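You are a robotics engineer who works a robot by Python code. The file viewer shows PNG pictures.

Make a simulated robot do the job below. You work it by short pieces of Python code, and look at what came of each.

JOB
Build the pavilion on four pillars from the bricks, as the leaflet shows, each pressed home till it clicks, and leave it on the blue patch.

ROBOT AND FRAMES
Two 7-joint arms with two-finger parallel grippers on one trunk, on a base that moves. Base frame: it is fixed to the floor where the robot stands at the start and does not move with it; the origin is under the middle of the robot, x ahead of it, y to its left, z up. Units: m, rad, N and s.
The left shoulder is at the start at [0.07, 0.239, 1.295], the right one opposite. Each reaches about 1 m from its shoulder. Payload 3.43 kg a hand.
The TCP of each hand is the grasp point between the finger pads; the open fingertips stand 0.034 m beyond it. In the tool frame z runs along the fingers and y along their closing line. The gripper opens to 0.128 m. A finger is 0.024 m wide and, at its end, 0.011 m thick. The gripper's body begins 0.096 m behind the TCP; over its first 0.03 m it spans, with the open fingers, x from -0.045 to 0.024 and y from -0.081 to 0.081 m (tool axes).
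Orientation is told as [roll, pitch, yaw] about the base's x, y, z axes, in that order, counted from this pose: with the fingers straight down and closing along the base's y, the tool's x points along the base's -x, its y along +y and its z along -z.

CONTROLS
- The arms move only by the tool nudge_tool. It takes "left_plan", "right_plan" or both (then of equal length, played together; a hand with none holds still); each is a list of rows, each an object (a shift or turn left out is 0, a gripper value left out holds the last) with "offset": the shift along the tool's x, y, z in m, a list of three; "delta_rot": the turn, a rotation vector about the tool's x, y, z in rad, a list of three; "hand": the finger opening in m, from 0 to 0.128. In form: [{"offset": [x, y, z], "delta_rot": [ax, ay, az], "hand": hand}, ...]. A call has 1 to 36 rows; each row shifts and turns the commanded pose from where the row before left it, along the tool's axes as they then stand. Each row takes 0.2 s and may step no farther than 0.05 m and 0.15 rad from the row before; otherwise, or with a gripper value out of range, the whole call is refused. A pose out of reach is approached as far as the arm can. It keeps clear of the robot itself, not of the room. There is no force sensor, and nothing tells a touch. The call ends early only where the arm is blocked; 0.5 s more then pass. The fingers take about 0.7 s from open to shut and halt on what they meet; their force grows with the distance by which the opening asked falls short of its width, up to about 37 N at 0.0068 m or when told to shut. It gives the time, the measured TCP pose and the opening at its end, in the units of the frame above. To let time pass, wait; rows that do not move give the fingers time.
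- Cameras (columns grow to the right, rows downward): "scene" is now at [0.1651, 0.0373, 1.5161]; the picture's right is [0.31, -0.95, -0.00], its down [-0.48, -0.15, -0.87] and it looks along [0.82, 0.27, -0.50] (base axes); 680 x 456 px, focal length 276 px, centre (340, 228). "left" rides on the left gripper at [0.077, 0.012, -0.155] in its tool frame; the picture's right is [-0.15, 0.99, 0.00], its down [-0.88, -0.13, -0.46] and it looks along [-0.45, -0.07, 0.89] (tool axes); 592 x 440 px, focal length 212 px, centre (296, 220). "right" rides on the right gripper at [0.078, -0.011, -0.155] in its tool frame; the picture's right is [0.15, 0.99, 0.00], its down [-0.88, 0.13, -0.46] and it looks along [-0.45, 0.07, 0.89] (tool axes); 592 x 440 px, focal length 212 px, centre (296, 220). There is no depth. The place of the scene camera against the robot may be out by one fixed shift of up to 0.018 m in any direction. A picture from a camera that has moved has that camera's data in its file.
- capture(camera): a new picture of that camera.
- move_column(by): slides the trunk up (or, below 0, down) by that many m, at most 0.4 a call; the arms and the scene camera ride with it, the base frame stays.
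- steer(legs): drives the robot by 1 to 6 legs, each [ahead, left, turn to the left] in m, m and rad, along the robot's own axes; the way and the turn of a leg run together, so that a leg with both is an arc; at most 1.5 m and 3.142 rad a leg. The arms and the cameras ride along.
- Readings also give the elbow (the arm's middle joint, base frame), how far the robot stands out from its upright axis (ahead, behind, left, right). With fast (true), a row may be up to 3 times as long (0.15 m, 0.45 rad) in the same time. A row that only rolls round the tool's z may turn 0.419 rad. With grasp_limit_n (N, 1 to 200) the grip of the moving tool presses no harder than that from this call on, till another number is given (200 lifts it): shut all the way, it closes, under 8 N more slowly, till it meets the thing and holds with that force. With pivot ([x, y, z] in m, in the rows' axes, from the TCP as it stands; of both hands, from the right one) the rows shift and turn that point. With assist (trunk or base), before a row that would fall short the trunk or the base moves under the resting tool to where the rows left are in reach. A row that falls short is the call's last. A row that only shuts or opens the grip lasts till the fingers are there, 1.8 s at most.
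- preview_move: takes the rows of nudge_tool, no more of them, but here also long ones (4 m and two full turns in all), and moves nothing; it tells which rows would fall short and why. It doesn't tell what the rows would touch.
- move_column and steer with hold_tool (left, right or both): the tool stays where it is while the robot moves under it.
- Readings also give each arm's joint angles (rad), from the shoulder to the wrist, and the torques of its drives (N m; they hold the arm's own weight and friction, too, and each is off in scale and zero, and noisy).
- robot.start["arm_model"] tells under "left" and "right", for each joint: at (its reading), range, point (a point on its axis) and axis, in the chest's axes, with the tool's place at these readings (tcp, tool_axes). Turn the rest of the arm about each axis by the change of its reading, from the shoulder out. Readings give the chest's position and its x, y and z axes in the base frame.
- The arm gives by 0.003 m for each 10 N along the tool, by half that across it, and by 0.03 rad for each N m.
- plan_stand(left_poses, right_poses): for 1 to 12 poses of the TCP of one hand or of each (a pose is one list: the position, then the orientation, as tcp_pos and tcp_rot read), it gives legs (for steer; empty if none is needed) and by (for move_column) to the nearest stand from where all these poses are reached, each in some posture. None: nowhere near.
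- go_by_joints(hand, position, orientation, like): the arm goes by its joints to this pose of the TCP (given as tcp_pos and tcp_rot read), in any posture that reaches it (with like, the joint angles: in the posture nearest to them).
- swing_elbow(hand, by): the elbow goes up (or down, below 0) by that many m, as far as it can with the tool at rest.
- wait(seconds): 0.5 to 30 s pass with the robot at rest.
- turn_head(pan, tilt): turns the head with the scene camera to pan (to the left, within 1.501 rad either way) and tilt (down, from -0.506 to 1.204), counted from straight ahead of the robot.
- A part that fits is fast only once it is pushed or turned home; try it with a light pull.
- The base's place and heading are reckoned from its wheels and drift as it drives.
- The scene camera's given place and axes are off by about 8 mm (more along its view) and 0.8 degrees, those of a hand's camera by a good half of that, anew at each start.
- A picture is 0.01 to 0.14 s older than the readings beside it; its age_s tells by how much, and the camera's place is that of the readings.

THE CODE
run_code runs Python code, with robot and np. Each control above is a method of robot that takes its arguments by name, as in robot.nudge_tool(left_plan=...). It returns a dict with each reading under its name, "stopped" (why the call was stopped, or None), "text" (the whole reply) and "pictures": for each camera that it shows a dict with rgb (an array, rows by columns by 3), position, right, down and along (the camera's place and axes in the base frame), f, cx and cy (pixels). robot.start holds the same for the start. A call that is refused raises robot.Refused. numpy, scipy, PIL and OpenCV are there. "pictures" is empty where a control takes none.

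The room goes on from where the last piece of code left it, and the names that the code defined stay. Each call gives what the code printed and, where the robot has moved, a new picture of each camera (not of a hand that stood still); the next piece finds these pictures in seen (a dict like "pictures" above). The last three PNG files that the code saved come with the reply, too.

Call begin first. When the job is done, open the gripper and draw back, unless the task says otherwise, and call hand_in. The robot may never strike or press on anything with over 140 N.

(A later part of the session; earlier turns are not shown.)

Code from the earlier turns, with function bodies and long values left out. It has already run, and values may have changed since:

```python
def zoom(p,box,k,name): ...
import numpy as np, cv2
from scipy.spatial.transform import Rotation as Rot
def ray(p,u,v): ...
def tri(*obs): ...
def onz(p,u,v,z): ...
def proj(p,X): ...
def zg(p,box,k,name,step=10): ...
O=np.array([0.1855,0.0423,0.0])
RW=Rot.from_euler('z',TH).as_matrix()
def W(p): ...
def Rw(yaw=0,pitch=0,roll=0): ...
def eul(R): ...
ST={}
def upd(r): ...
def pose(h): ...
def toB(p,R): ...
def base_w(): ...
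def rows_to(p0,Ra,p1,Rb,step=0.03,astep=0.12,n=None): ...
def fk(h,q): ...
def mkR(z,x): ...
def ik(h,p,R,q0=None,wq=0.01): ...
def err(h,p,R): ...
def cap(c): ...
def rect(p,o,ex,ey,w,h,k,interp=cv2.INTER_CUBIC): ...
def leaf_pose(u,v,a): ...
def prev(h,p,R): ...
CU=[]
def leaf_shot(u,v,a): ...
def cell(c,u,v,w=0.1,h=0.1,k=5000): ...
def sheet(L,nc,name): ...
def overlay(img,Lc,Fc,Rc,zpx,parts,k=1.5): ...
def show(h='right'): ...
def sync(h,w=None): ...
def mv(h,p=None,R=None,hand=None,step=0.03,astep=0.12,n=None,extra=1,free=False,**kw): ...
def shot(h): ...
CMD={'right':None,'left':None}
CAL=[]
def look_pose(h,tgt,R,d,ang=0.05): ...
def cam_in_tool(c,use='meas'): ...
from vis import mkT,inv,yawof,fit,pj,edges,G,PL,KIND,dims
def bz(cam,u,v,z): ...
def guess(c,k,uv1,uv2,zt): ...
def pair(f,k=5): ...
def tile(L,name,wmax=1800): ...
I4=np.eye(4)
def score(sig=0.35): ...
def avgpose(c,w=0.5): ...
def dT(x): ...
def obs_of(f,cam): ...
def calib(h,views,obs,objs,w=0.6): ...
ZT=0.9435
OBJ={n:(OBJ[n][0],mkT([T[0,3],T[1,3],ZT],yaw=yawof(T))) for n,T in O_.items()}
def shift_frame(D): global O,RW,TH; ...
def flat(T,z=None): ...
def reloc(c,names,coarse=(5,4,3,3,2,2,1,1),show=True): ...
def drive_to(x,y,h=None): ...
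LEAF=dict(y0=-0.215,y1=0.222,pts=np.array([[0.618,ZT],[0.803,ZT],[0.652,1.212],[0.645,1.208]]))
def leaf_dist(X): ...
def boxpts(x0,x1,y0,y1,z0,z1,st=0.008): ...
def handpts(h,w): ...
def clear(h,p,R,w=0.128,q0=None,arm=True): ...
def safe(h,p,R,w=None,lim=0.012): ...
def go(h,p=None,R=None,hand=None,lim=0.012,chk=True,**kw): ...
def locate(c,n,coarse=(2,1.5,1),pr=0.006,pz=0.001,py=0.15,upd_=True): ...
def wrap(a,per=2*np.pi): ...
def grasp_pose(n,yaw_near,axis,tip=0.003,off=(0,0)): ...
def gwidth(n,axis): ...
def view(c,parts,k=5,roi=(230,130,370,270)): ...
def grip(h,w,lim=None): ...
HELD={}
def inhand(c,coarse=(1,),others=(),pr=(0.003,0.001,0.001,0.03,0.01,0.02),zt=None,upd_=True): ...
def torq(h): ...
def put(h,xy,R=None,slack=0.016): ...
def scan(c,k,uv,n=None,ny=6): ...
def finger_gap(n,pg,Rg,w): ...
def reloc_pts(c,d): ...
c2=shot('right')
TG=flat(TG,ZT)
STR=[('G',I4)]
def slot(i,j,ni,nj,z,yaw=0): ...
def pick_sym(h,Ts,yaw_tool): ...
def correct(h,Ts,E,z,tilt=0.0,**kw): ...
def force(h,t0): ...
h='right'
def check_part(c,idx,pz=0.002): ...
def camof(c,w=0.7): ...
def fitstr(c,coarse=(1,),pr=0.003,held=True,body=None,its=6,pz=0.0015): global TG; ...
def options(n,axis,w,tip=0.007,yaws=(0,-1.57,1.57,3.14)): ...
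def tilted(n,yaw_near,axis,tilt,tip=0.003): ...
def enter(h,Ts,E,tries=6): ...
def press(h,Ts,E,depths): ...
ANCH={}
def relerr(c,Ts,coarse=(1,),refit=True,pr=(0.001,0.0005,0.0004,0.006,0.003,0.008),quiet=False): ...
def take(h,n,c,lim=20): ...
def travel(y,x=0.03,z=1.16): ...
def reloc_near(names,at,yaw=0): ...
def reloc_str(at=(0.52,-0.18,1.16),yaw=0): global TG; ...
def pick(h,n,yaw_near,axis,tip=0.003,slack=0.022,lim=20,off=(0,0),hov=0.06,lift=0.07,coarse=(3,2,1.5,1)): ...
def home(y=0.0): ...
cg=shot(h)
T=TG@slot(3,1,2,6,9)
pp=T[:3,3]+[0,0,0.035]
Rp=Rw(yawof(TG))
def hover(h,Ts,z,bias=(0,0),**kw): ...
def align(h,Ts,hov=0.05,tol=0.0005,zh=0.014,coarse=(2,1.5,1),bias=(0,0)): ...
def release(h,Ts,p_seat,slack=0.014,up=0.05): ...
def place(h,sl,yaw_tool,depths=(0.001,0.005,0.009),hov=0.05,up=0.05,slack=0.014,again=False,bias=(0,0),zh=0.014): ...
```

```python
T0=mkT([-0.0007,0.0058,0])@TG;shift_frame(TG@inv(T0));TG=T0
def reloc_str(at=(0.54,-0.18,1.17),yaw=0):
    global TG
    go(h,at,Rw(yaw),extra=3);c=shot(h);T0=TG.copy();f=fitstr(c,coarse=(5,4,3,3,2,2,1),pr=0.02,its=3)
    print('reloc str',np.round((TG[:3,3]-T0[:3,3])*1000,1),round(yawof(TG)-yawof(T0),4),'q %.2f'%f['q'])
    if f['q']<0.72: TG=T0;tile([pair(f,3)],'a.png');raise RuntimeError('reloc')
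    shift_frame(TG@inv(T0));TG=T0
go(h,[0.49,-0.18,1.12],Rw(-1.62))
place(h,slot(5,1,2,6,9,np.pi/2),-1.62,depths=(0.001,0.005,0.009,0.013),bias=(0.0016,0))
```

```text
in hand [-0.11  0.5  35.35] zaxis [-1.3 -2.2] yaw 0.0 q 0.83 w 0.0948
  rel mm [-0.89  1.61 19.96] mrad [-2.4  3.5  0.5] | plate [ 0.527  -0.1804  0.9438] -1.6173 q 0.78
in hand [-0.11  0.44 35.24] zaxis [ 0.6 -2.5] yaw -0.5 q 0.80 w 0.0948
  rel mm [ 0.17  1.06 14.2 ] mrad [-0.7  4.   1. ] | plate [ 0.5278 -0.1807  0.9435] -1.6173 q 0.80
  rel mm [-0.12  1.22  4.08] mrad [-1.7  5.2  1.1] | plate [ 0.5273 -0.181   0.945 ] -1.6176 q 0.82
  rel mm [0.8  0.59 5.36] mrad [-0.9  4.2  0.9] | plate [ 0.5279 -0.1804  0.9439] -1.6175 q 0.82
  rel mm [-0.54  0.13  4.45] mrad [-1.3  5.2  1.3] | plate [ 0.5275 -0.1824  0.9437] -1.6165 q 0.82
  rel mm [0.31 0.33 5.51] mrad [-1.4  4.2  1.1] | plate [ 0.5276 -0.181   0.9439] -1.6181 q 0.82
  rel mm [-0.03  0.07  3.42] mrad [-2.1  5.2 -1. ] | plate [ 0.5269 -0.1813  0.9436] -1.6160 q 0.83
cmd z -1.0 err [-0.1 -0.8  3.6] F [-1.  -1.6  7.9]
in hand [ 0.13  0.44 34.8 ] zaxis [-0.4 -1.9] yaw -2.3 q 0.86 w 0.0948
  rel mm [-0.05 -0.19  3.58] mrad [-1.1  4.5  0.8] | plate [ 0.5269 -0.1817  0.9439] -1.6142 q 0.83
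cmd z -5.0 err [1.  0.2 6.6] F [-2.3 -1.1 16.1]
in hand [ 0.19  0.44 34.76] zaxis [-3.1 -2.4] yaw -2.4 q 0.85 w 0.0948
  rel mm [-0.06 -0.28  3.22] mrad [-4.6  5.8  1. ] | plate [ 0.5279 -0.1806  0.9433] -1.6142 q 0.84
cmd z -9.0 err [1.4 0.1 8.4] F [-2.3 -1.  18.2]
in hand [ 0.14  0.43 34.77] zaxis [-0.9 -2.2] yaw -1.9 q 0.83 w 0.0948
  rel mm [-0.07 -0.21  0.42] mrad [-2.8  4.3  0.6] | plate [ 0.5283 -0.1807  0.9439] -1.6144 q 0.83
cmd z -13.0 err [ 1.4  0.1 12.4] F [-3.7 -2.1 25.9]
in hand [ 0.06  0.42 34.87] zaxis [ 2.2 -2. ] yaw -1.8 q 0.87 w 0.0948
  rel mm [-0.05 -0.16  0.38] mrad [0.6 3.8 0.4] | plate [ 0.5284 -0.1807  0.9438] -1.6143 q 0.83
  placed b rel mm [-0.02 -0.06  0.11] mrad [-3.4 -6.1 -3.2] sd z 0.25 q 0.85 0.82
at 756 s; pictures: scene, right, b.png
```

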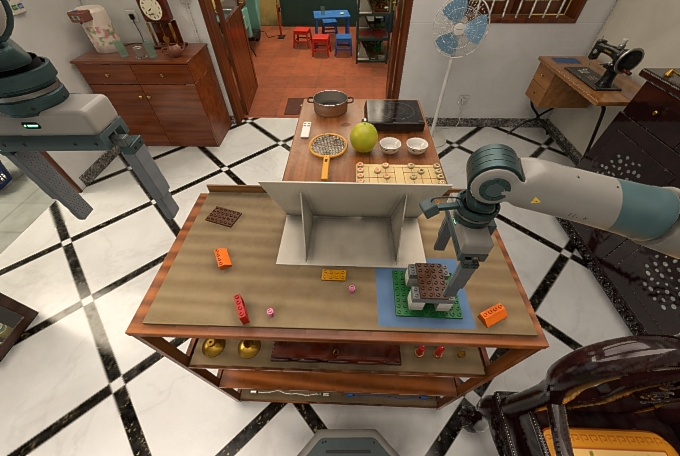

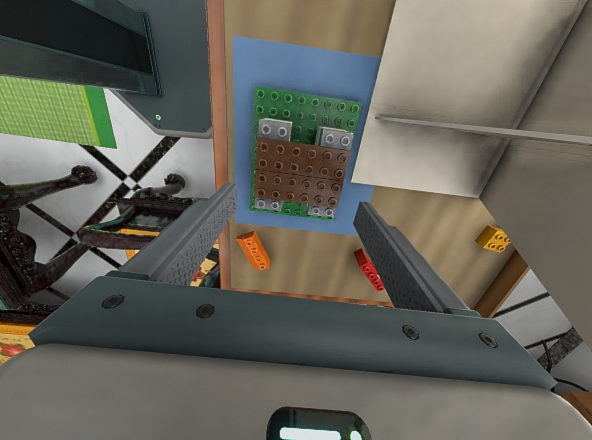

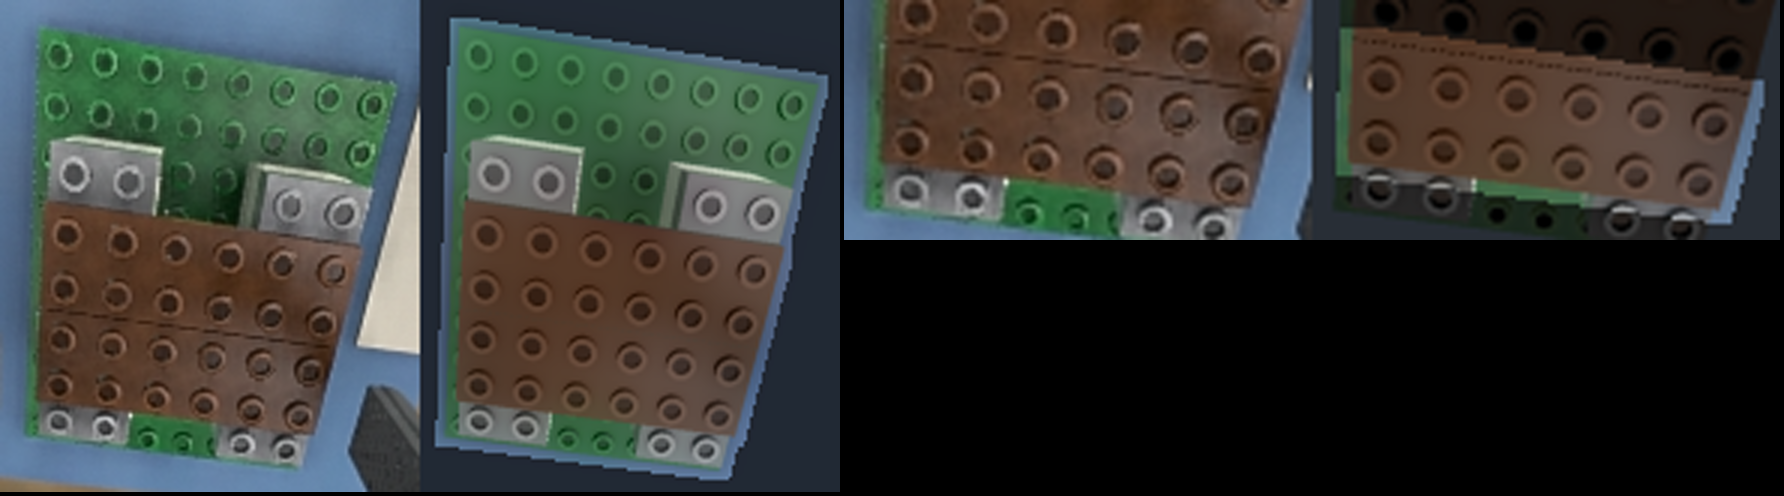

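```python
go(h,[0.50,-0.22,1.13]);go(h,[0.52,-0.38,1.13],Rw(-0.8),hand=0.055);options('y1',None,0.055,0.007,(0,-1.57));print(base_w(),ST['chest position'])
go(h,[0.74,-0.39,1.08]);go(h,[0.81,-0.36,1.06],Rw(-1.77));print(ST['right_joint angles'],RW.T@(np.array(ST['right_elbow'])-O))
```

```text
y1 -0.21 hand/arm/ik 0.028 0.031 0.0 | 0.056 0.077 0.0 (0.1463, 'r2') [ 1.3   0.19 -1.39  0.31 -1.77  1.35 -2.81]
y1 -1.78 hand/arm/ik 0.035 0.03 0.0 | 0.049 0.076 0.0 (0.1439, 'r2') [ 1.3   0.19 -1.37  0.31 -1.8   1.36 -1.24]
(np.float64(0.02641713804438498), np.float64(0.006432549043913621), 0.009337691902740475) [0.1739, 0.0436, 1.4077]
[1.3, 0.534, -1.274, 0.819, -1.843, 1.524, -1.105] [ 0.4731 -0.4188  1.3217]
at 765 s; pictures: scene, right
```

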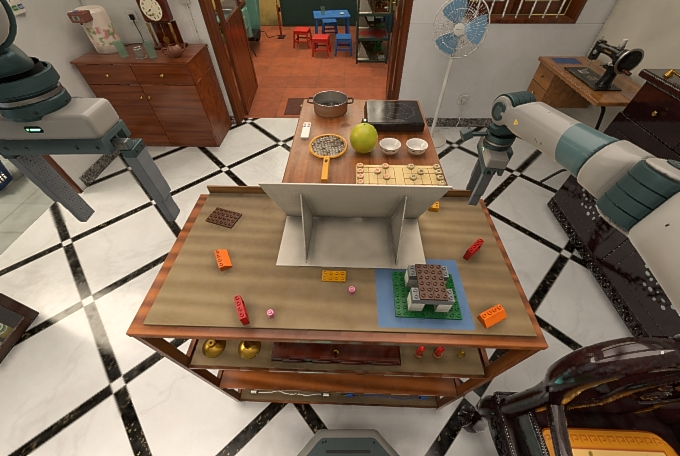

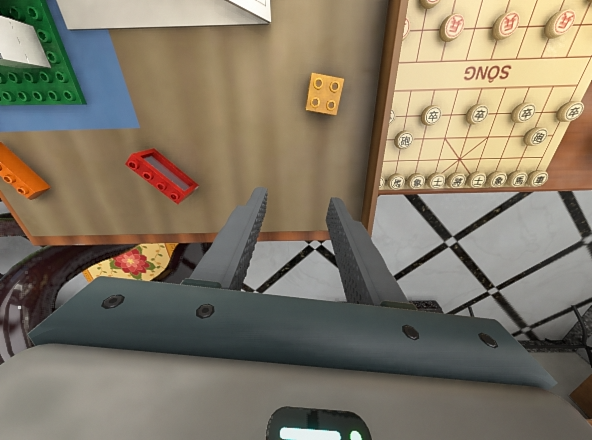

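```python
r=upd(robot.steer(legs=[[0.035,-0.05,0]],hold_tool='right'));print(r['stopped'],base_w())
for k in CMD: CMD[k]=None;sync(k)
options('y1',None,0.055,0.007,(-1.57,))
pick(h,'y1',-1.77,None,tip=0.007,lim=200,hov=0.05,lift=0.06)
go(h,[0.80,-0.38,1.08]);go(h,[0.55,-0.39,1.13],Rw(-0.8));go(h,[0.53,-0.33,1.15],Rw(0))
drive_to(0.03,0.0);reloc_str()
place(h,slot(4,3,2,2,10),0.0)
```

```text
None (np.float64(0.06043753931624176), np.float64(-0.03956117115028078), 0.006337691902740472)
y1 -1.78 hand/arm/ik 0.035 0.074 0.0 | 0.049 0.101 0.0 (0.1439, 'r2') [ 1.22  0.33 -1.32  0.79 -1.9   1.43 -0.91]
y1 at [ 0.8429 -0.2725  0.943 ] yaw 1.358 moved [ 1.3 -3.7 -0.1] q 0.89
y1 at [ 0.8429 -0.2719  0.9435] yaw 1.360 moved [-0.1  0.6  0.5] q 0.85
y1 at [ 0.8425 -0.2714  0.9433] yaw 1.361 moved [-0.3  0.5 -0.2] q 0.84
width 0.0304
in hand [-1.06  0.45 40.5 ] zaxis [-0.8  0.2] yaw -3.8 q 0.82 w 0.0304
None [ 0.0364 -0.0008  0.0093]
reloc str [-0.6 -0.8  0. ] -0.0002 q 0.80
in hand [-0.92  0.4  40.27] zaxis [-5.6  0.5] yaw -3.9 q 0.87 w 0.0304
  rel mm [ 0.05  0.27 20.13] mrad [-1.3 -1.8  3.6] | plate [ 0.528  -0.1806  0.9435] -1.6163 q 0.83
in hand [-0.9   0.39 40.24] zaxis [-5.8  0.5] yaw -4.5 q 0.89 w 0.0304
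  rel mm [0.06 0.49 9.06] mrad [-0.6 -3.9 -3.8] | plate [ 0.5279 -0.1804  0.9445] -1.6168 q 0.84
  rel mm [-0.06 -0.4   4.75] mrad [-0.3 -4.  -4.4] | plate [ 0.5277 -0.1802  0.9433] -1.6157 q 0.84
  rel mm [-0.19 -0.94  3.4 ] mrad [-0.1 -2.7 -4.3] | plate [ 0.5282 -0.1812  0.9433] -1.6158 q 0.84
  rel mm [0.26 0.24 4.41] mrad [-0.4 -4.7  4.3] | plate [ 0.5283 -0.1799  0.9452] -1.6162 q 0.84
  rel mm [-0.28 -0.1   2.71] mrad [-1.5 -3.8  3.6] | plate [ 0.528  -0.1809  0.9443] -1.6155 q 0.84
cmd z -1.0 err [ 0.8 -0.2  4.1] F [-1.   0.8  8.3]
in hand [-0.76  0.37 39.86] zaxis [-4.9  0.8] yaw -4.9 q 0.88 w 0.0304
  rel mm [-0.14 -0.06  2.65] mrad [-1.7 -2.3  3.5] | plate [ 0.5284 -0.181   0.9448] -1.6148 q 0.84
cmd z -5.0 err [1.2 1.3 4.8] F [-1.7  1.3 10.2]
in hand [-0.78  0.39 39.88] zaxis [-4.   0.4] yaw -4.1 q 0.88 w 0.0304
  rel mm [-0.16 -0.1  -0.3 ] mrad [-2.2 -2.6  2.7] | plate [ 0.5286 -0.1795  0.9444] -1.6148 q 0.84
cmd z -9.0 err [1.2 1.3 8.8] F [-2.7 -0.7 19.4]
in hand [-0.77  0.39 39.84] zaxis [-4.2  0.1] yaw -4.0 q 0.88 w 0.0304
  rel mm [-0.17 -0.11 -0.31] mrad [-2.2 -2.8  2.6] | plate [ 0.5285 -0.1795  0.9445] -1.6148 q 0.84
  placed y rel mm [-0.18 -0.03 -0.67] mrad [ 1.1 -6.   2. ] sd z 0.41 q 0.91 0.85
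at 798 s; pictures: scene, right, left, a.png, b.png
```

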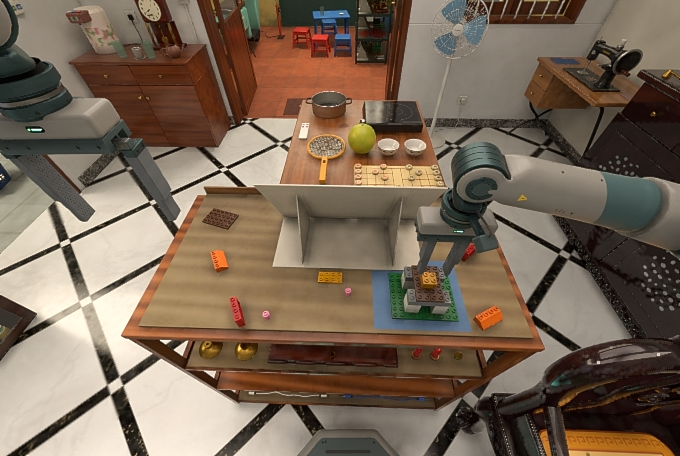

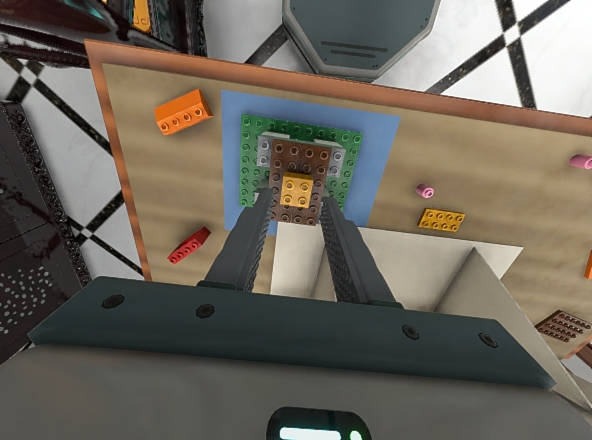

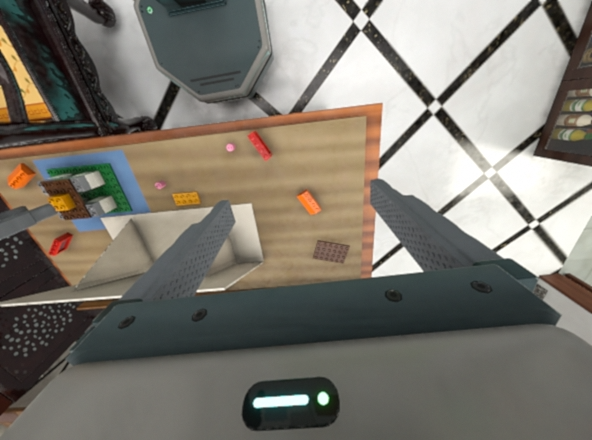

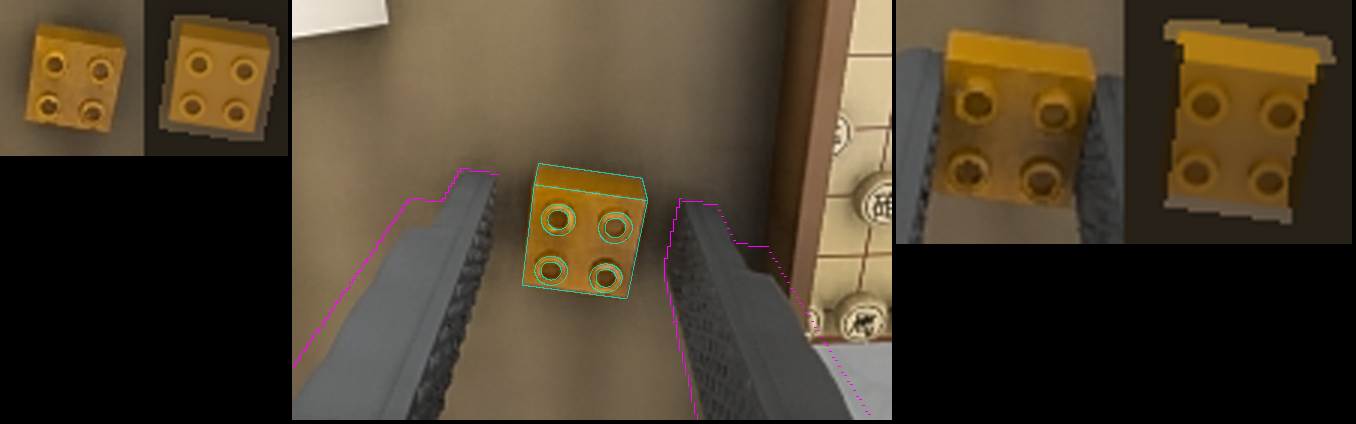

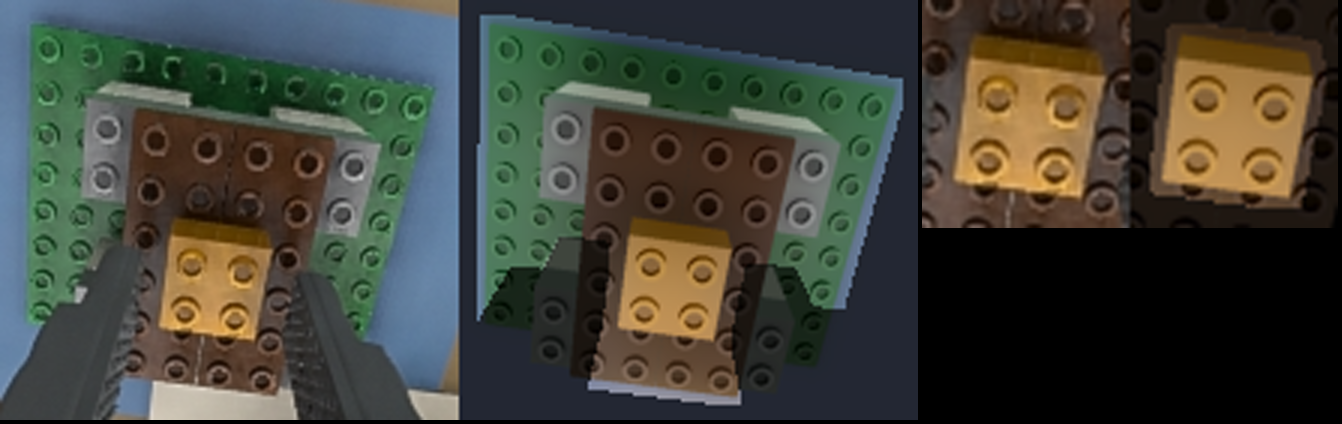

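```python
L=[]
for cc,T in((CAL[4],mkT([0.8637,0.144,ZT],yaw=0.463)),(c2,OBJ['r1'][1]),(cg,OBJ['r1'][1])):
    cam=camof(cc);f=fit(cc['rgb'],cam,[('r',I4)],T,zt=ZT,prior=[.005,.005,.001,.004,.004,.05],coarse=(2,1.5,1),sig=.22,its=3);print(f['q']);L+=[pair(f,6)]
L.append(cell(CU[3][2],0.135,0.148,0.04,0.035,16000))
tile(L,'a.png')
```

```text
0.871607339082919
0.84970559137921
0.8814585692601277
at 798 s; pictures: a.png
```

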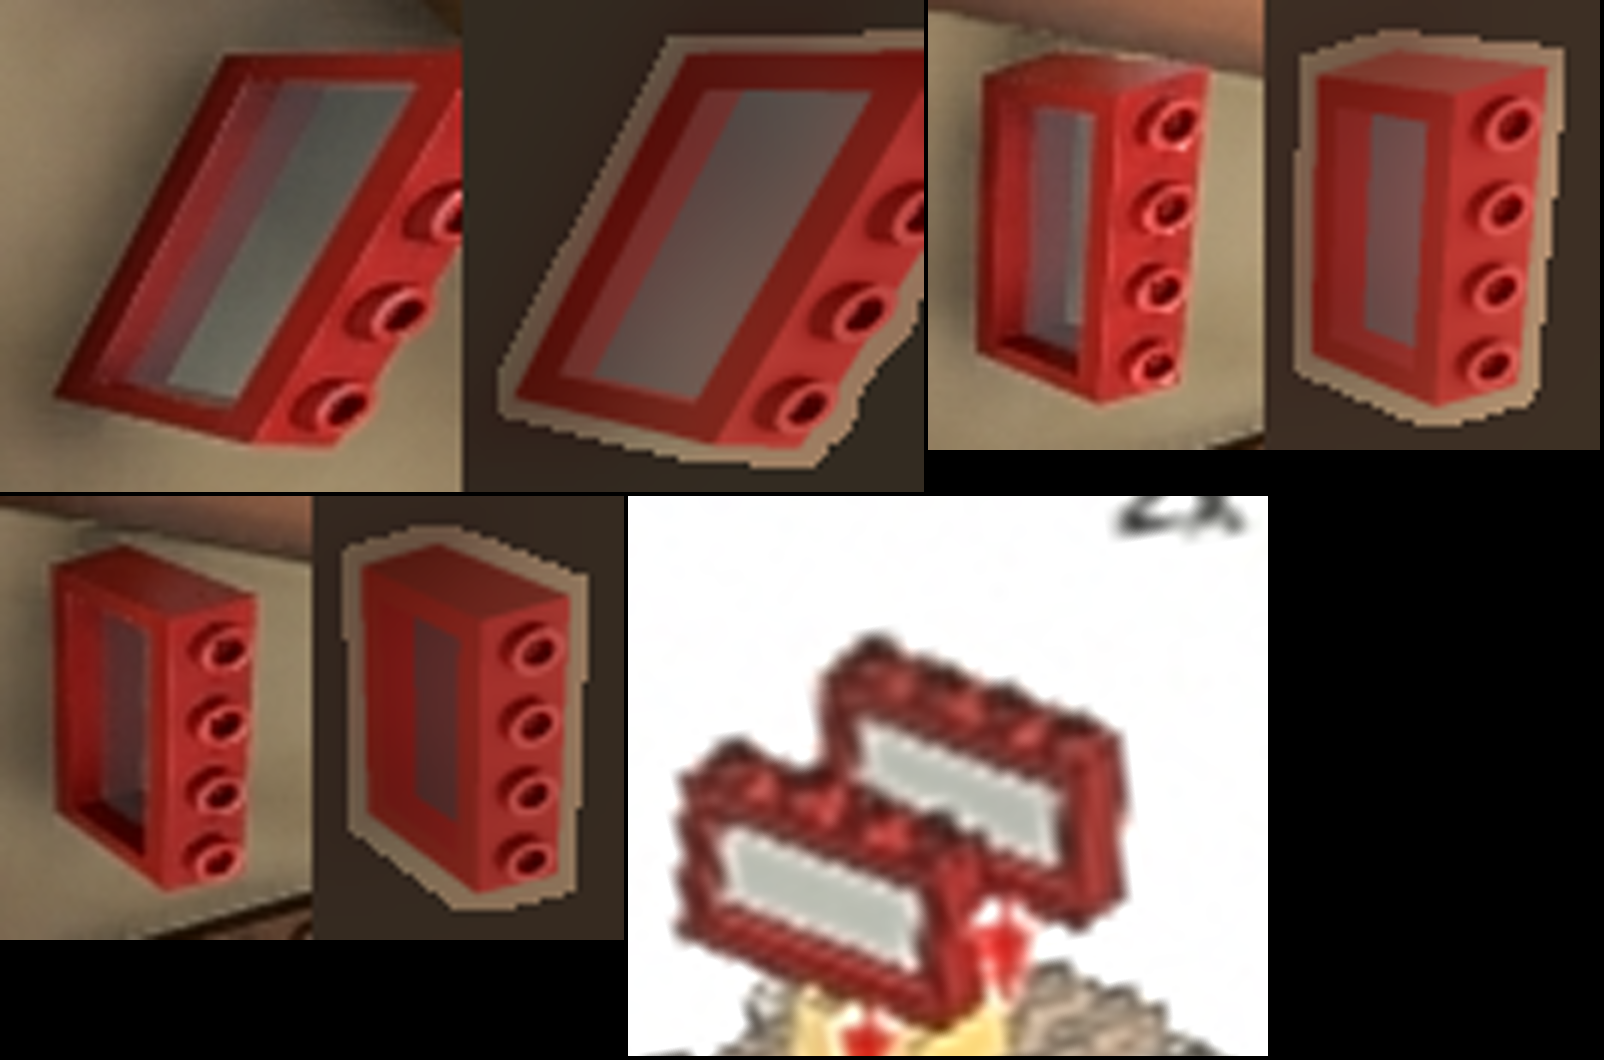

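```python
G.update(wf=0.004,wb=0.0055)
go(h,[0.52,-0.22,1.14]);go(h,[0.54,-0.38,1.14]);options('r2',0,0.084,0.014,(0.7,-2.4))
go(h,[0.60,-0.39,1.10],Rw(-1.3));go(h,[0.65,-0.37,1.08],Rw(-2.41))
pick(h,'r2',-2.41,0,tip=0.014,lim=200,slack=0.02,lift=0.08)
go(h,[0.60,-0.39,1.13],Rw(-1.3));go(h,[0.54,-0.34,1.16],Rw(0))
place(h,slot(3,5,4,1,10),0.0,bias=(0,0.0028),zh=0.021,hov=0.06,up=0.06)
```

```text
r2 0.73 hand/arm/ik 0.026 0.064 0.064 | 0.026 0.085 0.069 (0.1292, 'o2') [ 1.68  0.73 -2.3   1.63 -1.57  0.91 -2.95]
r2 -2.41 hand/arm/ik 0.027 0.078 0.0 | 0.033 0.099 0.0 (0.1292, 'o2') [ 0.95  0.79 -1.09  1.55 -1.99  1.57 -0.06]
r2 at [ 0.6584 -0.3418  0.9423] yaw 2.288 moved [-0.9 -1.3 -0.9] q 0.87
r2 at [ 0.6589 -0.3413  0.9428] yaw 2.292 moved [0.5 0.6 0.5] q 0.85
r2 at [ 0.6585 -0.3407  0.9426] yaw 2.289 moved [-0.4  0.6 -0.2] q 0.85
width 0.0627
in hand [-1.    0.45 49.74] zaxis [ 4. -0.] yaw -1.3 q 0.89 w 0.0627
in hand [-0.82  0.59 49.08] zaxis [ 1.4 -0.7] yaw -0.8 q 0.84 w 0.0627
  rel mm [-0.76  3.46 26.74] mrad [-2.8  2.7 -3.5] | plate [ 0.5287 -0.1815  0.9439] -1.6141 q 0.79
in hand [-0.77  0.58 49.11] zaxis [ 0.3 -0.5] yaw -0.9 q 0.84 w 0.0627
  rel mm [ 0.53  3.48 21.04] mrad [-4.5  2.9 -3.3] | plate [ 0.5282 -0.1811  0.9441] -1.6134 q 0.81
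  rel mm [0.79 2.27 5.31] mrad [-4.9  2.7  5.7] | plate [ 0.5282 -0.1808  0.9443] -1.6157 q 0.80
  rel mm [0.28 0.9  4.59] mrad [-4.   2.   3.7] | plate [ 0.5275 -0.1805  0.9444] -1.6145 q 0.81
  rel mm [-0.04  0.95  4.89] mrad [-4.7  1.7 -2.4] | plate [ 0.527  -0.1808  0.9449] -1.6151 q 0.80
  rel mm [-0.08  0.95  4.85] mrad [-4.9  1.4 -2.6] | plate [ 0.5269 -0.1808  0.9449] -1.6146 q 0.80
  rel mm [-0.31  0.89  5.06] mrad [-4.9  1.3  2.3] | plate [ 0.5259 -0.1803  0.9451] -1.6191 q 0.80
  rel mm [-0.44  0.88  5.15] mrad [-4.8  1.3  1.7] | plate [ 0.5258 -0.1802  0.9449] -1.6189 q 0.81
  rel mm [0.09 1.57 2.13] mrad [-5.5  1.4  2. ] | plate [ 0.5254 -0.1805  0.9441] -1.6192 q 0.81
  rel mm [-0.24  0.89  4.84] mrad [-4.3  1.3  2.1] | plate [ 0.5247 -0.1808  0.9442] -1.6195 q 0.81
  rel mm [-0.26  0.86  4.88] mrad [-4.5  1.3  1.8] | plate [ 0.5246 -0.1809  0.944 ] -1.6193 q 0.80
  rel mm [0.11 0.68 4.1 ] mrad [-2.5  1.5  1.8] | plate [ 0.522  -0.1806  0.943 ] -1.6201 q 0.77
  rel mm [0.67 1.05 2.02] mrad [-6.   1.8  2.4] | plate [ 0.5232 -0.1814  0.9423] -1.6207 q 0.80
  rel mm [-0.22  0.88  4.55] mrad [-4.4  1.3  1.7] | plate [ 0.5237 -0.1798  0.9439] -1.6194 q 0.80
  rel mm [-0.24  0.87  4.54] mrad [-4.7  1.4  1.7] | plate [ 0.5241 -0.1794  0.9436] -1.6201 q 0.80
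  rel mm [-0.04  0.87  4.71] mrad [-4.7  1.8  2.2] | plate [ 0.5227 -0.1802  0.9438] -1.6200 q 0.81
  rel mm [-0.67  1.04  1.87] mrad [-5.5  1.1  1.8] | plate [ 0.5224 -0.1807  0.945 ] -1.6195 q 0.81
  rel mm [-0.06  0.86  4.44] mrad [-4.4  1.6  2.2] | plate [ 0.5223 -0.181   0.9444] -1.6201 q 0.81
  rel mm [-0.13  0.87  4.44] mrad [-4.3  1.3  1.9] | plate [ 0.5206 -0.1812  0.9444] -1.6198 q 0.81
  rel mm [0.37 1.15 4.63] mrad [-4.8  1.4  1.9] | plate [ 0.5205 -0.1809  0.9443] -1.6199 q 0.81
  rel mm [0.34 0.88 2.06] mrad [-4.8  1.7  2.3] | plate [ 0.5207 -0.1804  0.9442] -1.6202 q 0.80
  rel mm [-0.02  0.99  5.2 ] mrad [-5.   1.8  2. ] | plate [ 0.5219 -0.1804  0.9432] -1.6203 q 0.81
  rel mm [0.37 0.89 4.39] mrad [-4.4  1.6  2. ] | plate [ 0.5199 -0.1805  0.9436] -1.6202 q 0.81
  rel mm [0.18 0.9  4.44] mrad [-4.3  1.2  2.2] | plate [ 0.5197 -0.18    0.9447] -1.6204 q 0.81
  rel mm [0.15 0.99 1.76] mrad [-5.3  1.9  2.5] | plate [ 0.5189 -0.1794  0.9444] -1.6207 q 0.80
  rel mm [-0.01  0.86  4.26] mrad [-4.4  1.6  1.9] | plate [ 0.5188 -0.1802  0.9444] -1.6197 q 0.81
  rel mm [-0.04  1.    5.17] mrad [-5.7  1.5  2. ] | plate [ 0.5179 -0.1809  0.9435] -1.6198 q 0.80
  rel mm [0.21 0.92 4.28] mrad [-4.5  1.7  2.1] | plate [ 0.5166 -0.1805  0.9451] -1.6199 q 0.81
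  rel mm [0.03 0.98 1.9 ] mrad [-5.3  1.7  2.8] | plate [ 0.5174 -0.1802  0.9441] -1.6206 q 0.81
  rel mm [0.12 0.89 5.01] mrad [-4.6  1.7  2.1] | plate [ 0.5166 -0.1797  0.9441] -1.6209 q 0.81
  rel mm [-0.14  0.87  4.18] mrad [-4.7  1.2  1.8] | plate [ 0.5154 -0.1813  0.9429] -1.6201 q 0.82
  rel mm [-0.19  0.87  4.14] mrad [-4.8  1.4  1.7] | plate [ 0.5154 -0.1814  0.9429] -1.6200 q 0.81
Traceback (most recent call last):
  File "code75", line 7, in <module>
    place(h,slot(3,5,4,1,10),0.0,bias=(0,0.0028),zh=0.021,hov=0.06,up=0.06)
    ~~~~~^^^^^^^^^^^^^^^^^^^^^^^^^^^^^^^^^^^^^^^^^^^^^^^^^^^^^^^^^^^^^^^^^^
  File "code69", line 24, in place
    E,ps,c=press(h,Ts,E,depths);globals().update(LAST=(Ts,ps))
           ~~~~~^^^^^^^^^^^^^^^
  File "code58", line 14, in press
    p0,zc,t0=enter(h,Ts,E);p_seat=p0-[0,0,zc+0.0005]
             ~~~~~^^^^^^^^
  File "code58", line 12, in enter
    raise RuntimeError('no entry')
RuntimeError: no entry
at 854 s; pictures: scene, right, a.png
```

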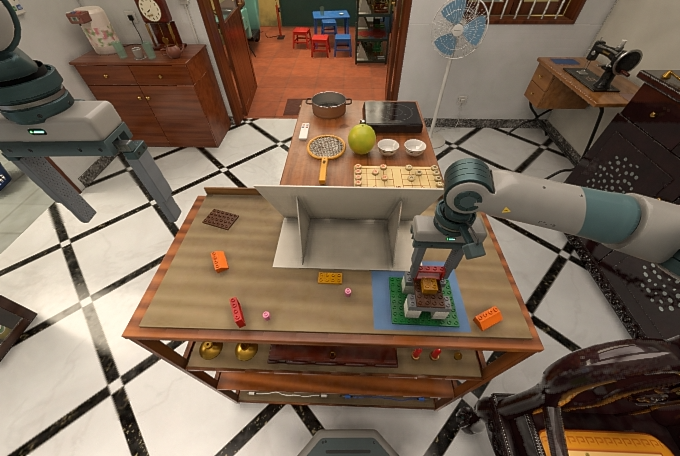

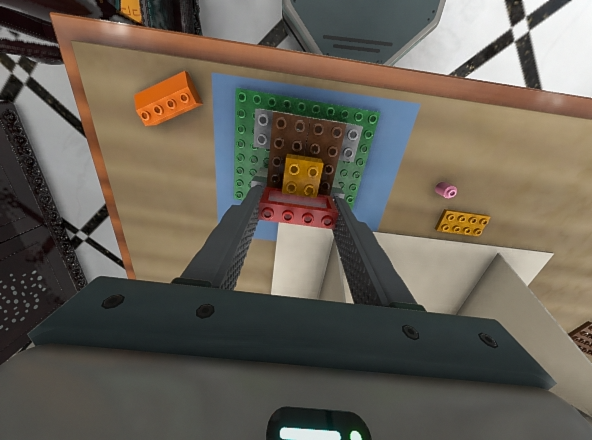

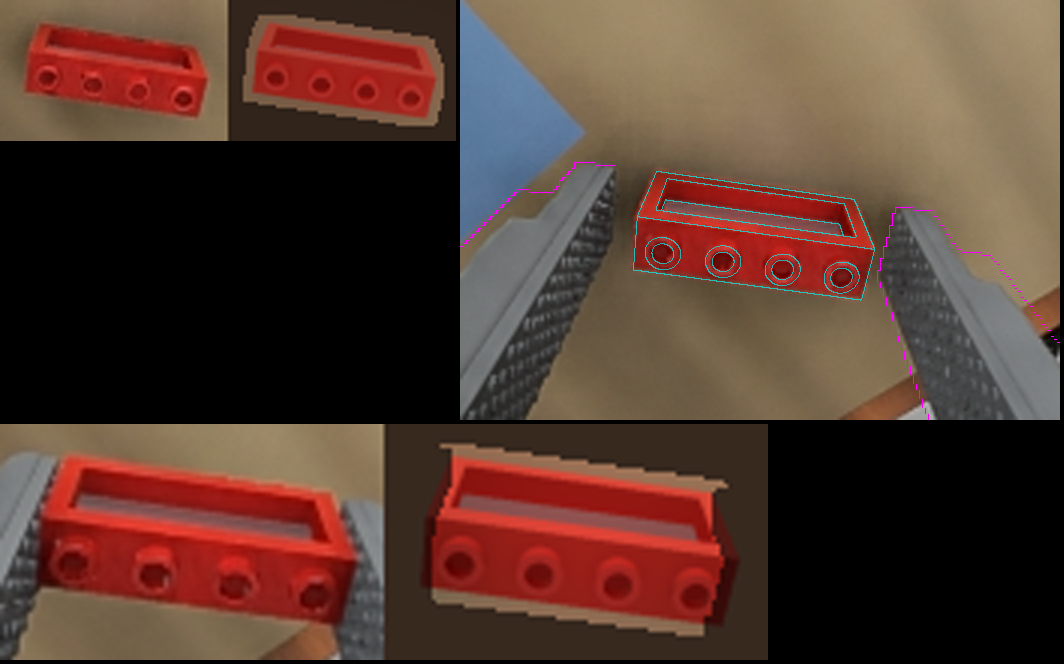

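```python
Ts=pick_sym(h,slot(3,5,4,1,10),0.0);c=shot(h);n,k,Th0=HELD[h];f=fitstr(c)
for z in(0.0465,0.0475,0.0485,0.0495):
    Th=Th0.copy();Th[0,3]+=(Th0[2,3]-z)*0.4;Th[2,3]=z;HELD[h]=(n,k,Th)
    fh=inhand(c,coarse=(0.7,),others=[(kk,f['T']@T) for kk,T in STR],pr=(0.001,0.0005,0.00002,0.004,0.003,0.008))
    E=inv(f['T']@Ts)@camof(c)['tool']@HELD[h][2];print(z,np.round(E[:3,3]*1000,2),round(fh['rms'],2))
HELD[h]=(n,k,Th0)
tile([pair(fh,7),view(c,[(kk,f['T']@T) for kk,T in STR]+[(k,camof(c)['tool']@Th0)],8,(245,140,355,240))],'a.png')
```

```text
in hand [ 0.47  0.43 46.5 ] zaxis [-0.6 -1.5] yaw -1.9 q 0.85 w 0.0627
0.0465 [-0.04 -0.36  6.75] 11.63
in hand [ 0.04  0.53 47.5 ] zaxis [-1.4 -1.6] yaw -1.5 q 0.86 w 0.0627
0.0475 [-0.14  0.07  5.75] 11.52
in hand [-0.39  0.61 48.5 ] zaxis [-2.1 -1.6] yaw -1.5 q 0.86 w 0.0627
0.0485 [-0.22  0.49  4.75] 11.62
in hand [-0.82  0.66 49.5 ] zaxis [-2.5 -1.3] yaw -1.6 q 0.86 w 0.0627
0.0495 [-0.27  0.92  3.75] 11.85
at 854 s; pictures: a.png
```

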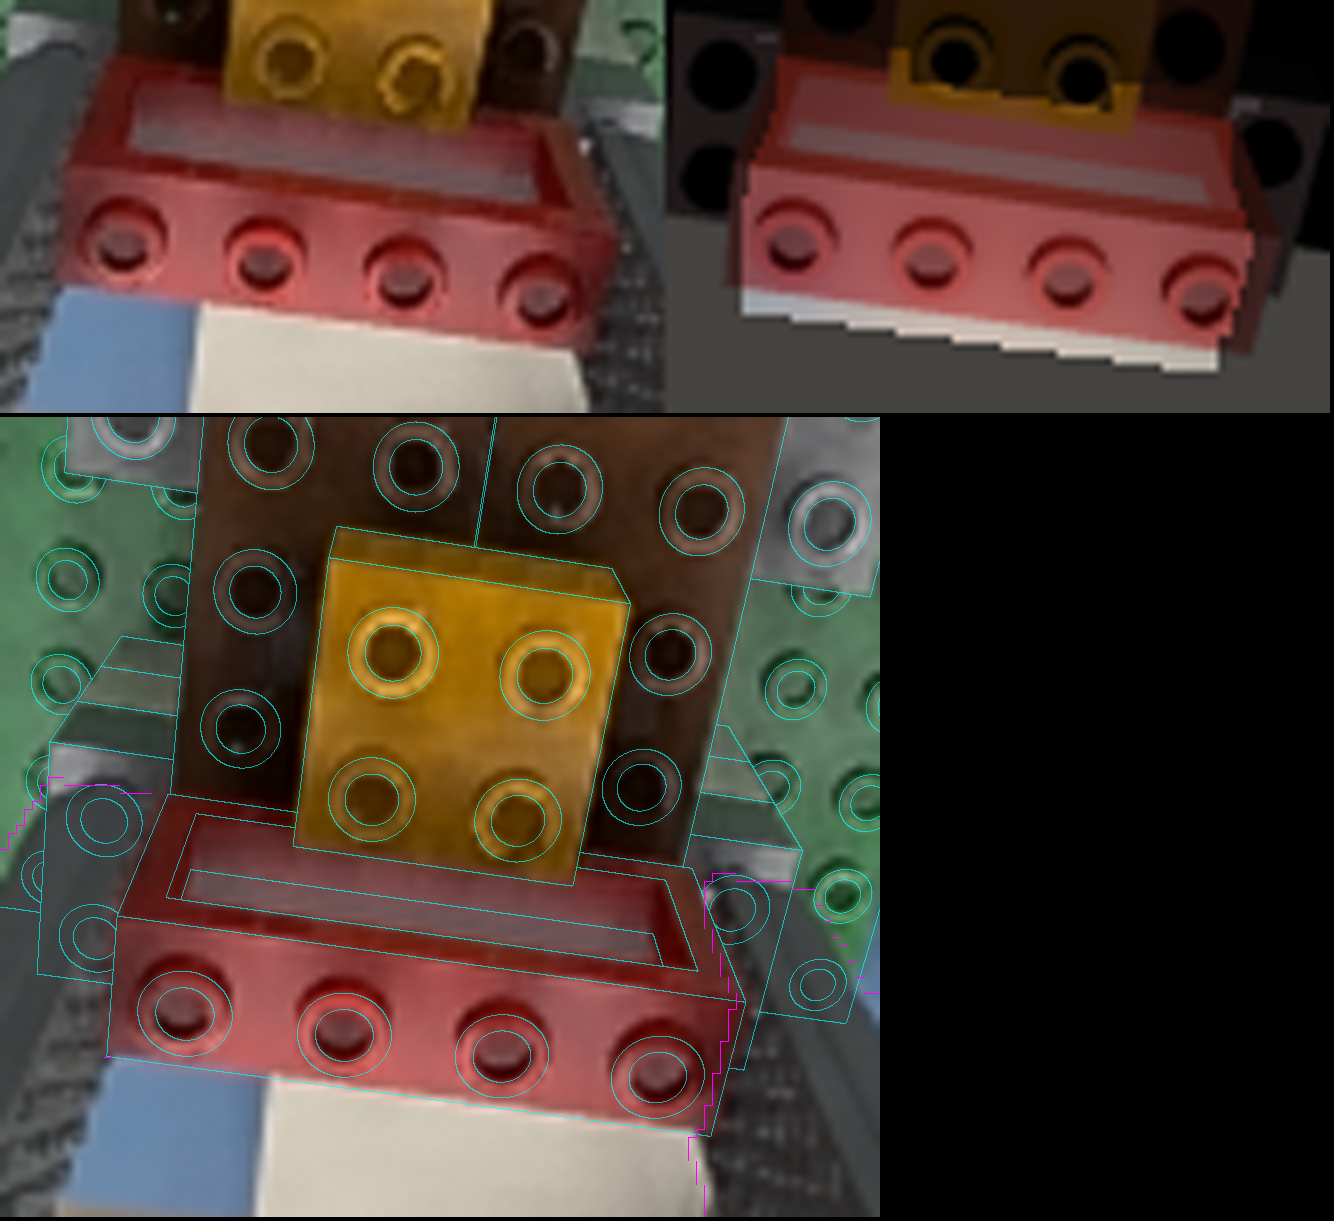

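```python
Th=Th0.copy();Th[0,3]=0.00004;Th[1,3]=0.0005;Th[2,3]=0.0475;HELD[h]=(n,k,Th);ANCH[h]=(n,Th.copy())
_enter0=enter
def enter(h,Ts,E,tries=3): return _enter0(h,Ts,E,tries)
c=shot(h);E,f,fh=relerr(c,Ts,(),refit=False)
E,ps,c=press(h,Ts,E,(0.001,0.005,0.009));LAST=(Ts,ps)
```

```text
rel mm [-0.11  0.07  5.75] mrad [-4.8  1.4  1.7] | plate [ 0.5154 -0.1814  0.9429] -1.6200 q 0.81
  rel mm [0.45 0.3  2.82] mrad [-5.4  1.9  2.3] | plate [ 0.5161 -0.1799  0.9439] -1.6211 q 0.81
  rel mm [-0.58  0.27  5.73] mrad [-5.2  1.9  1.4] | plate [ 0.5159 -0.1804  0.944 ] -1.6206 q 0.80
  rel mm [0.09 0.08 4.34] mrad [-4.   1.6  1.8] | plate [ 0.515  -0.18    0.9441] -1.6209 q 0.80
  rel mm [-0.19  0.47  2.25] mrad [-5.   1.4  1.1] | plate [ 0.5147 -0.1799  0.9434] -1.6203 q 0.81
  rel mm [0.21 0.29 5.36] mrad [-5.3  1.5  1.2] | plate [ 0.5149 -0.1797  0.9437] -1.6205 q 0.81
  rel mm [-0.19  0.47  1.99] mrad [-2.2  2.6  0.9] | plate [ 0.5148 -0.1805  0.9442] -1.6181 q 0.80
  rel mm [-0.78  0.08  3.59] mrad [-4.5  1.2  1.8] | plate [ 0.5149 -0.1803  0.9443] -1.6204 q 0.81
  rel mm [0.07 0.24 4.88] mrad [-4.9  1.8  1.7] | plate [ 0.5149 -0.1796  0.9442] -1.6204 q 0.81
Traceback (most recent call last):
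  File "code77", line 6, in <module>
    E,ps,c=press(h,Ts,E,(0.001,0.005,0.009));LAST=(Ts,ps)
           ~~~~~^^^^^^^^^^^^^^^^^^^^^^^^^^^^
  File "code58", line 14, in press
    p0,zc,t0=enter(h,Ts,E);p_seat=p0-[0,0,zc+0.0005]
             ~~~~~^^^^^^^^
  File "code77", line 4, in enter
    def enter(h,Ts,E,tries=3): return _enter0(h,Ts,E,tries)
                                      ~~~~~~~^^^^^^^^^^^^^^
  File "code58", line 12, in enter
    raise RuntimeError('no entry')
RuntimeError: no entry
at 865 s; pictures: scene
```

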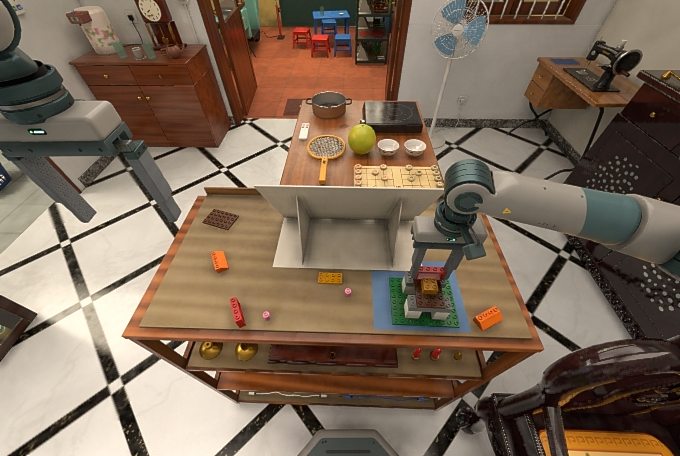

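```python
c=shot(h);E,f,fh=relerr(c,Ts,(),refit=False);t0=torq(h);p0=CMD[h][0].copy();zc=E[2,3]
for d in(-0.002,0.0,0.002,0.005,0.008,0.011):
    mv(h,p0-[0,0,zc+d],step=0.002,extra=2);c=shot(h);print('cmd z %.1f'%(-d*1000),'err',np.round(err(h,*CMD[h])[0],1),'F',np.round(force(h,t0),1))
    E,f,fh=relerr(c,Ts,(),pr=(0.001,0.0005,0.0003,0.01,0.004,0.01))
    if d>=0.005 and E[2,3]>0.0018: break
tile([pair(f,4),pair(fh,6)],'a.png')
```

```text
rel mm [0.07 0.24 4.88] mrad [-4.9  1.7  1.8] | plate [ 0.5149 -0.1796  0.9442] -1.6204 q 0.81
cmd z 2.0 err [ 1.5 -0.8 -0.1] F [1.2 0.6 2. ]
in hand [ 0.1   0.55 47.39] zaxis [-1.4 -2.4] yaw -1.2 q 0.86 w 0.0627
  rel mm [-0.24  0.41  2.12] mrad [-4.7  4.   1.8] | plate [ 0.5149 -0.181   0.9442] -1.6201 q 0.81
cmd z -0.0 err [ 1.5 -0.7  1.7] F [-0.  -0.8  4.4]
in hand [ 0.18  0.53 47.35] zaxis [-3.  -2.2] yaw -1.8 q 0.85 w 0.0627
  rel mm [-0.23  0.32  2.03] mrad [-7.3  2.7  1.6] | plate [ 0.5155 -0.1813  0.9441] -1.6211 q 0.80
cmd z -2.0 err [ 1.5 -0.7  3.4] F [-0.4 -1.3  7.2]
in hand [ 0.09  0.54 47.36] zaxis [-1.1 -2.2] yaw -2.0 q 0.85 w 0.0627
  rel mm [-0.27  0.43  1.62] mrad [-4.8  1.7  2.1] | plate [ 0.5156 -0.1813  0.9442] -1.6213 q 0.81
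cmd z -5.0 err [ 1.  -0.5  3.8] F [-0.9 -1.4 10. ]
in hand [-0.42  0.5  47.17] zaxis [11.4 -2.1] yaw 1.7 q 0.81 w 0.0627
  rel mm [-0.21  0.95 -0.94] mrad [ 6.8  1.8 -1.5] | plate [ 0.515  -0.1811  0.9443] -1.6195 q 0.82
cmd z -8.0 err [ 1.  -0.4  6.7] F [-1.5 -2.1 14.7]
in hand [-0.5   0.47 47.17] zaxis [13.4 -1.8] yaw 1.6 q 0.82 w 0.0627
  rel mm [-0.2   1.03 -0.93] mrad [ 8.5  1.6 -1.3] | plate [ 0.515  -0.181   0.9442] -1.6196 q 0.81
cmd z -11.0 err [ 1.  -0.4  9.7] F [-2.3 -1.4 20.5]
in hand [-0.31  0.5  47.18] zaxis [ 8.4 -2.1] yaw 1.6 q 0.80 w 0.0627
  rel mm [-0.22  0.84 -0.98] mrad [ 3.7  1.8 -1.3] | plate [ 0.515  -0.181   0.9443] -1.6196 q 0.81
at 870 s; pictures: scene, right, a.png
```

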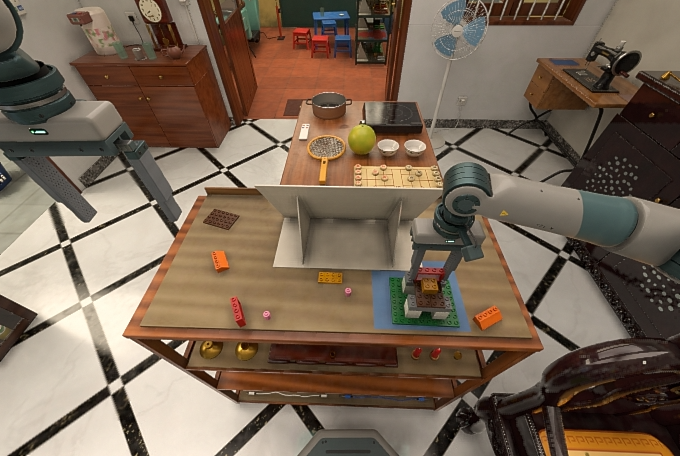

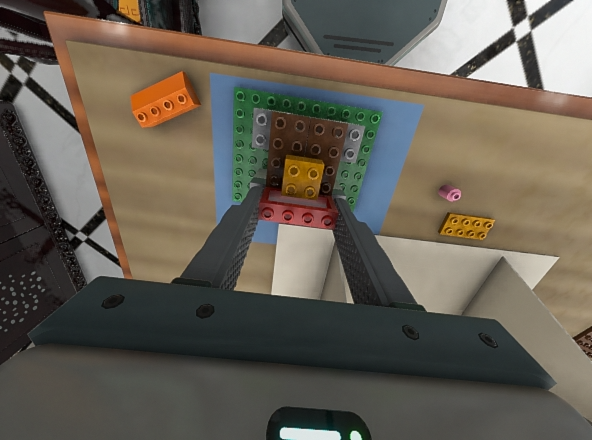

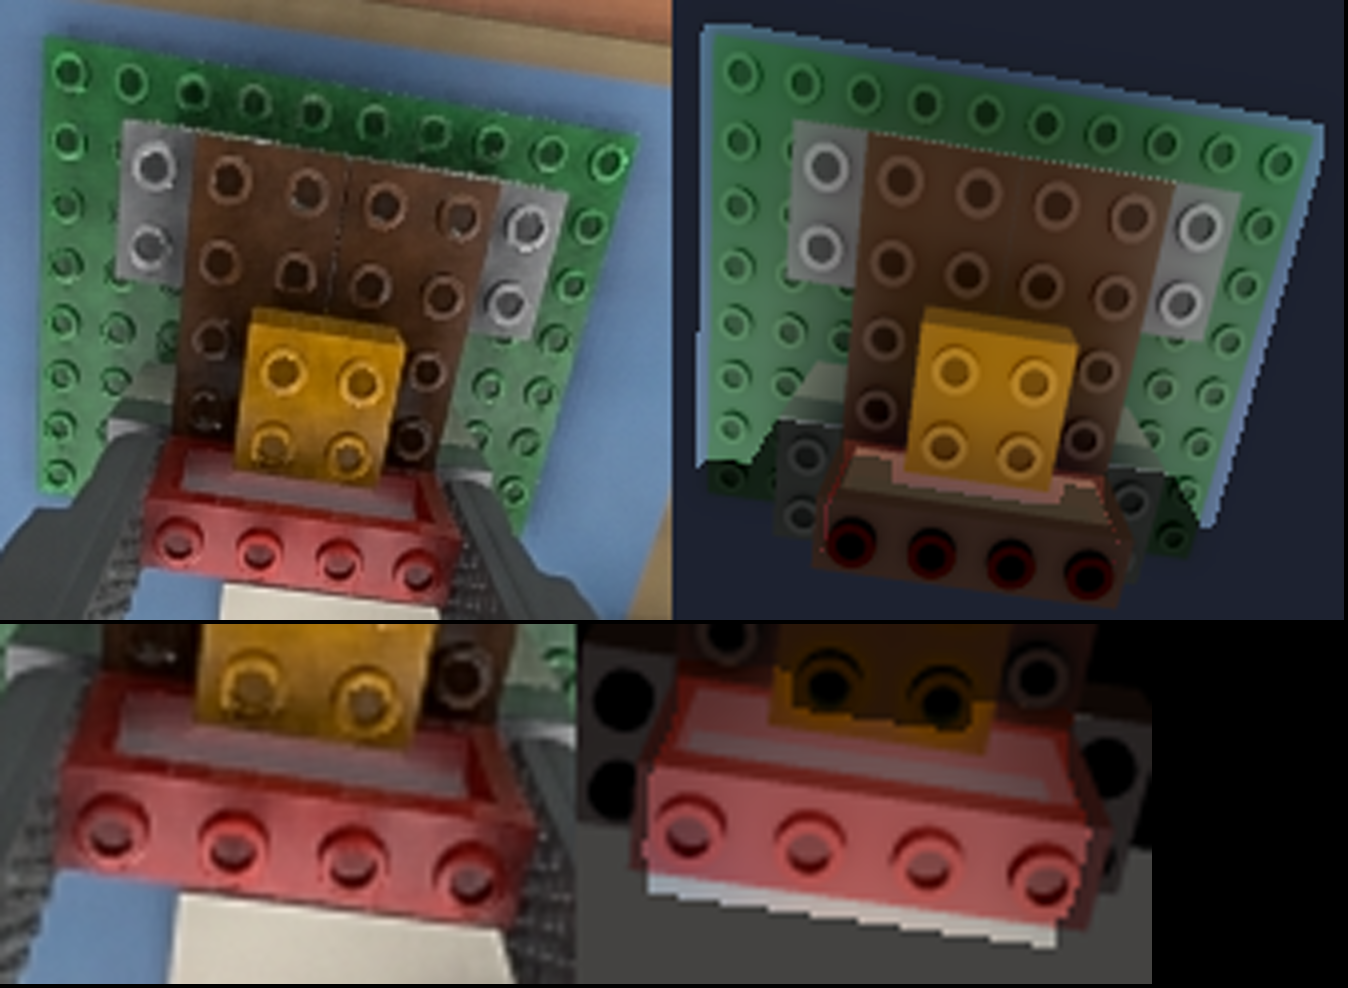

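```python
c,f,g=release(h,Ts,p0-[0,0,zc+0.0013],0.014,0.06);tile([pair(f,3),pair(g,5)],'b.png')
go(h,[0.5,-0.18,1.17]);options('r1',0,0.084,0.014,(-1.1,));print(base_w())
```

```text
placed r rel mm [-0.07  0.16 -0.84] mrad [-6.5  0.3  0.2] sd z 0.37 q 0.85 0.82
r1 -1.1 hand/arm/ik 0.068 0.119 0.0 | 0.074 0.116 0.0 (0.0387, 'p2') [ 1.04 -0.35 -1.5   1.24 -2.13  1.64 -0.48]
(np.float64(0.03697320852854326), np.float64(-0.0002754772031924408), 0.00956175115028221)
at 875 s; pictures: scene, right, b.png
```

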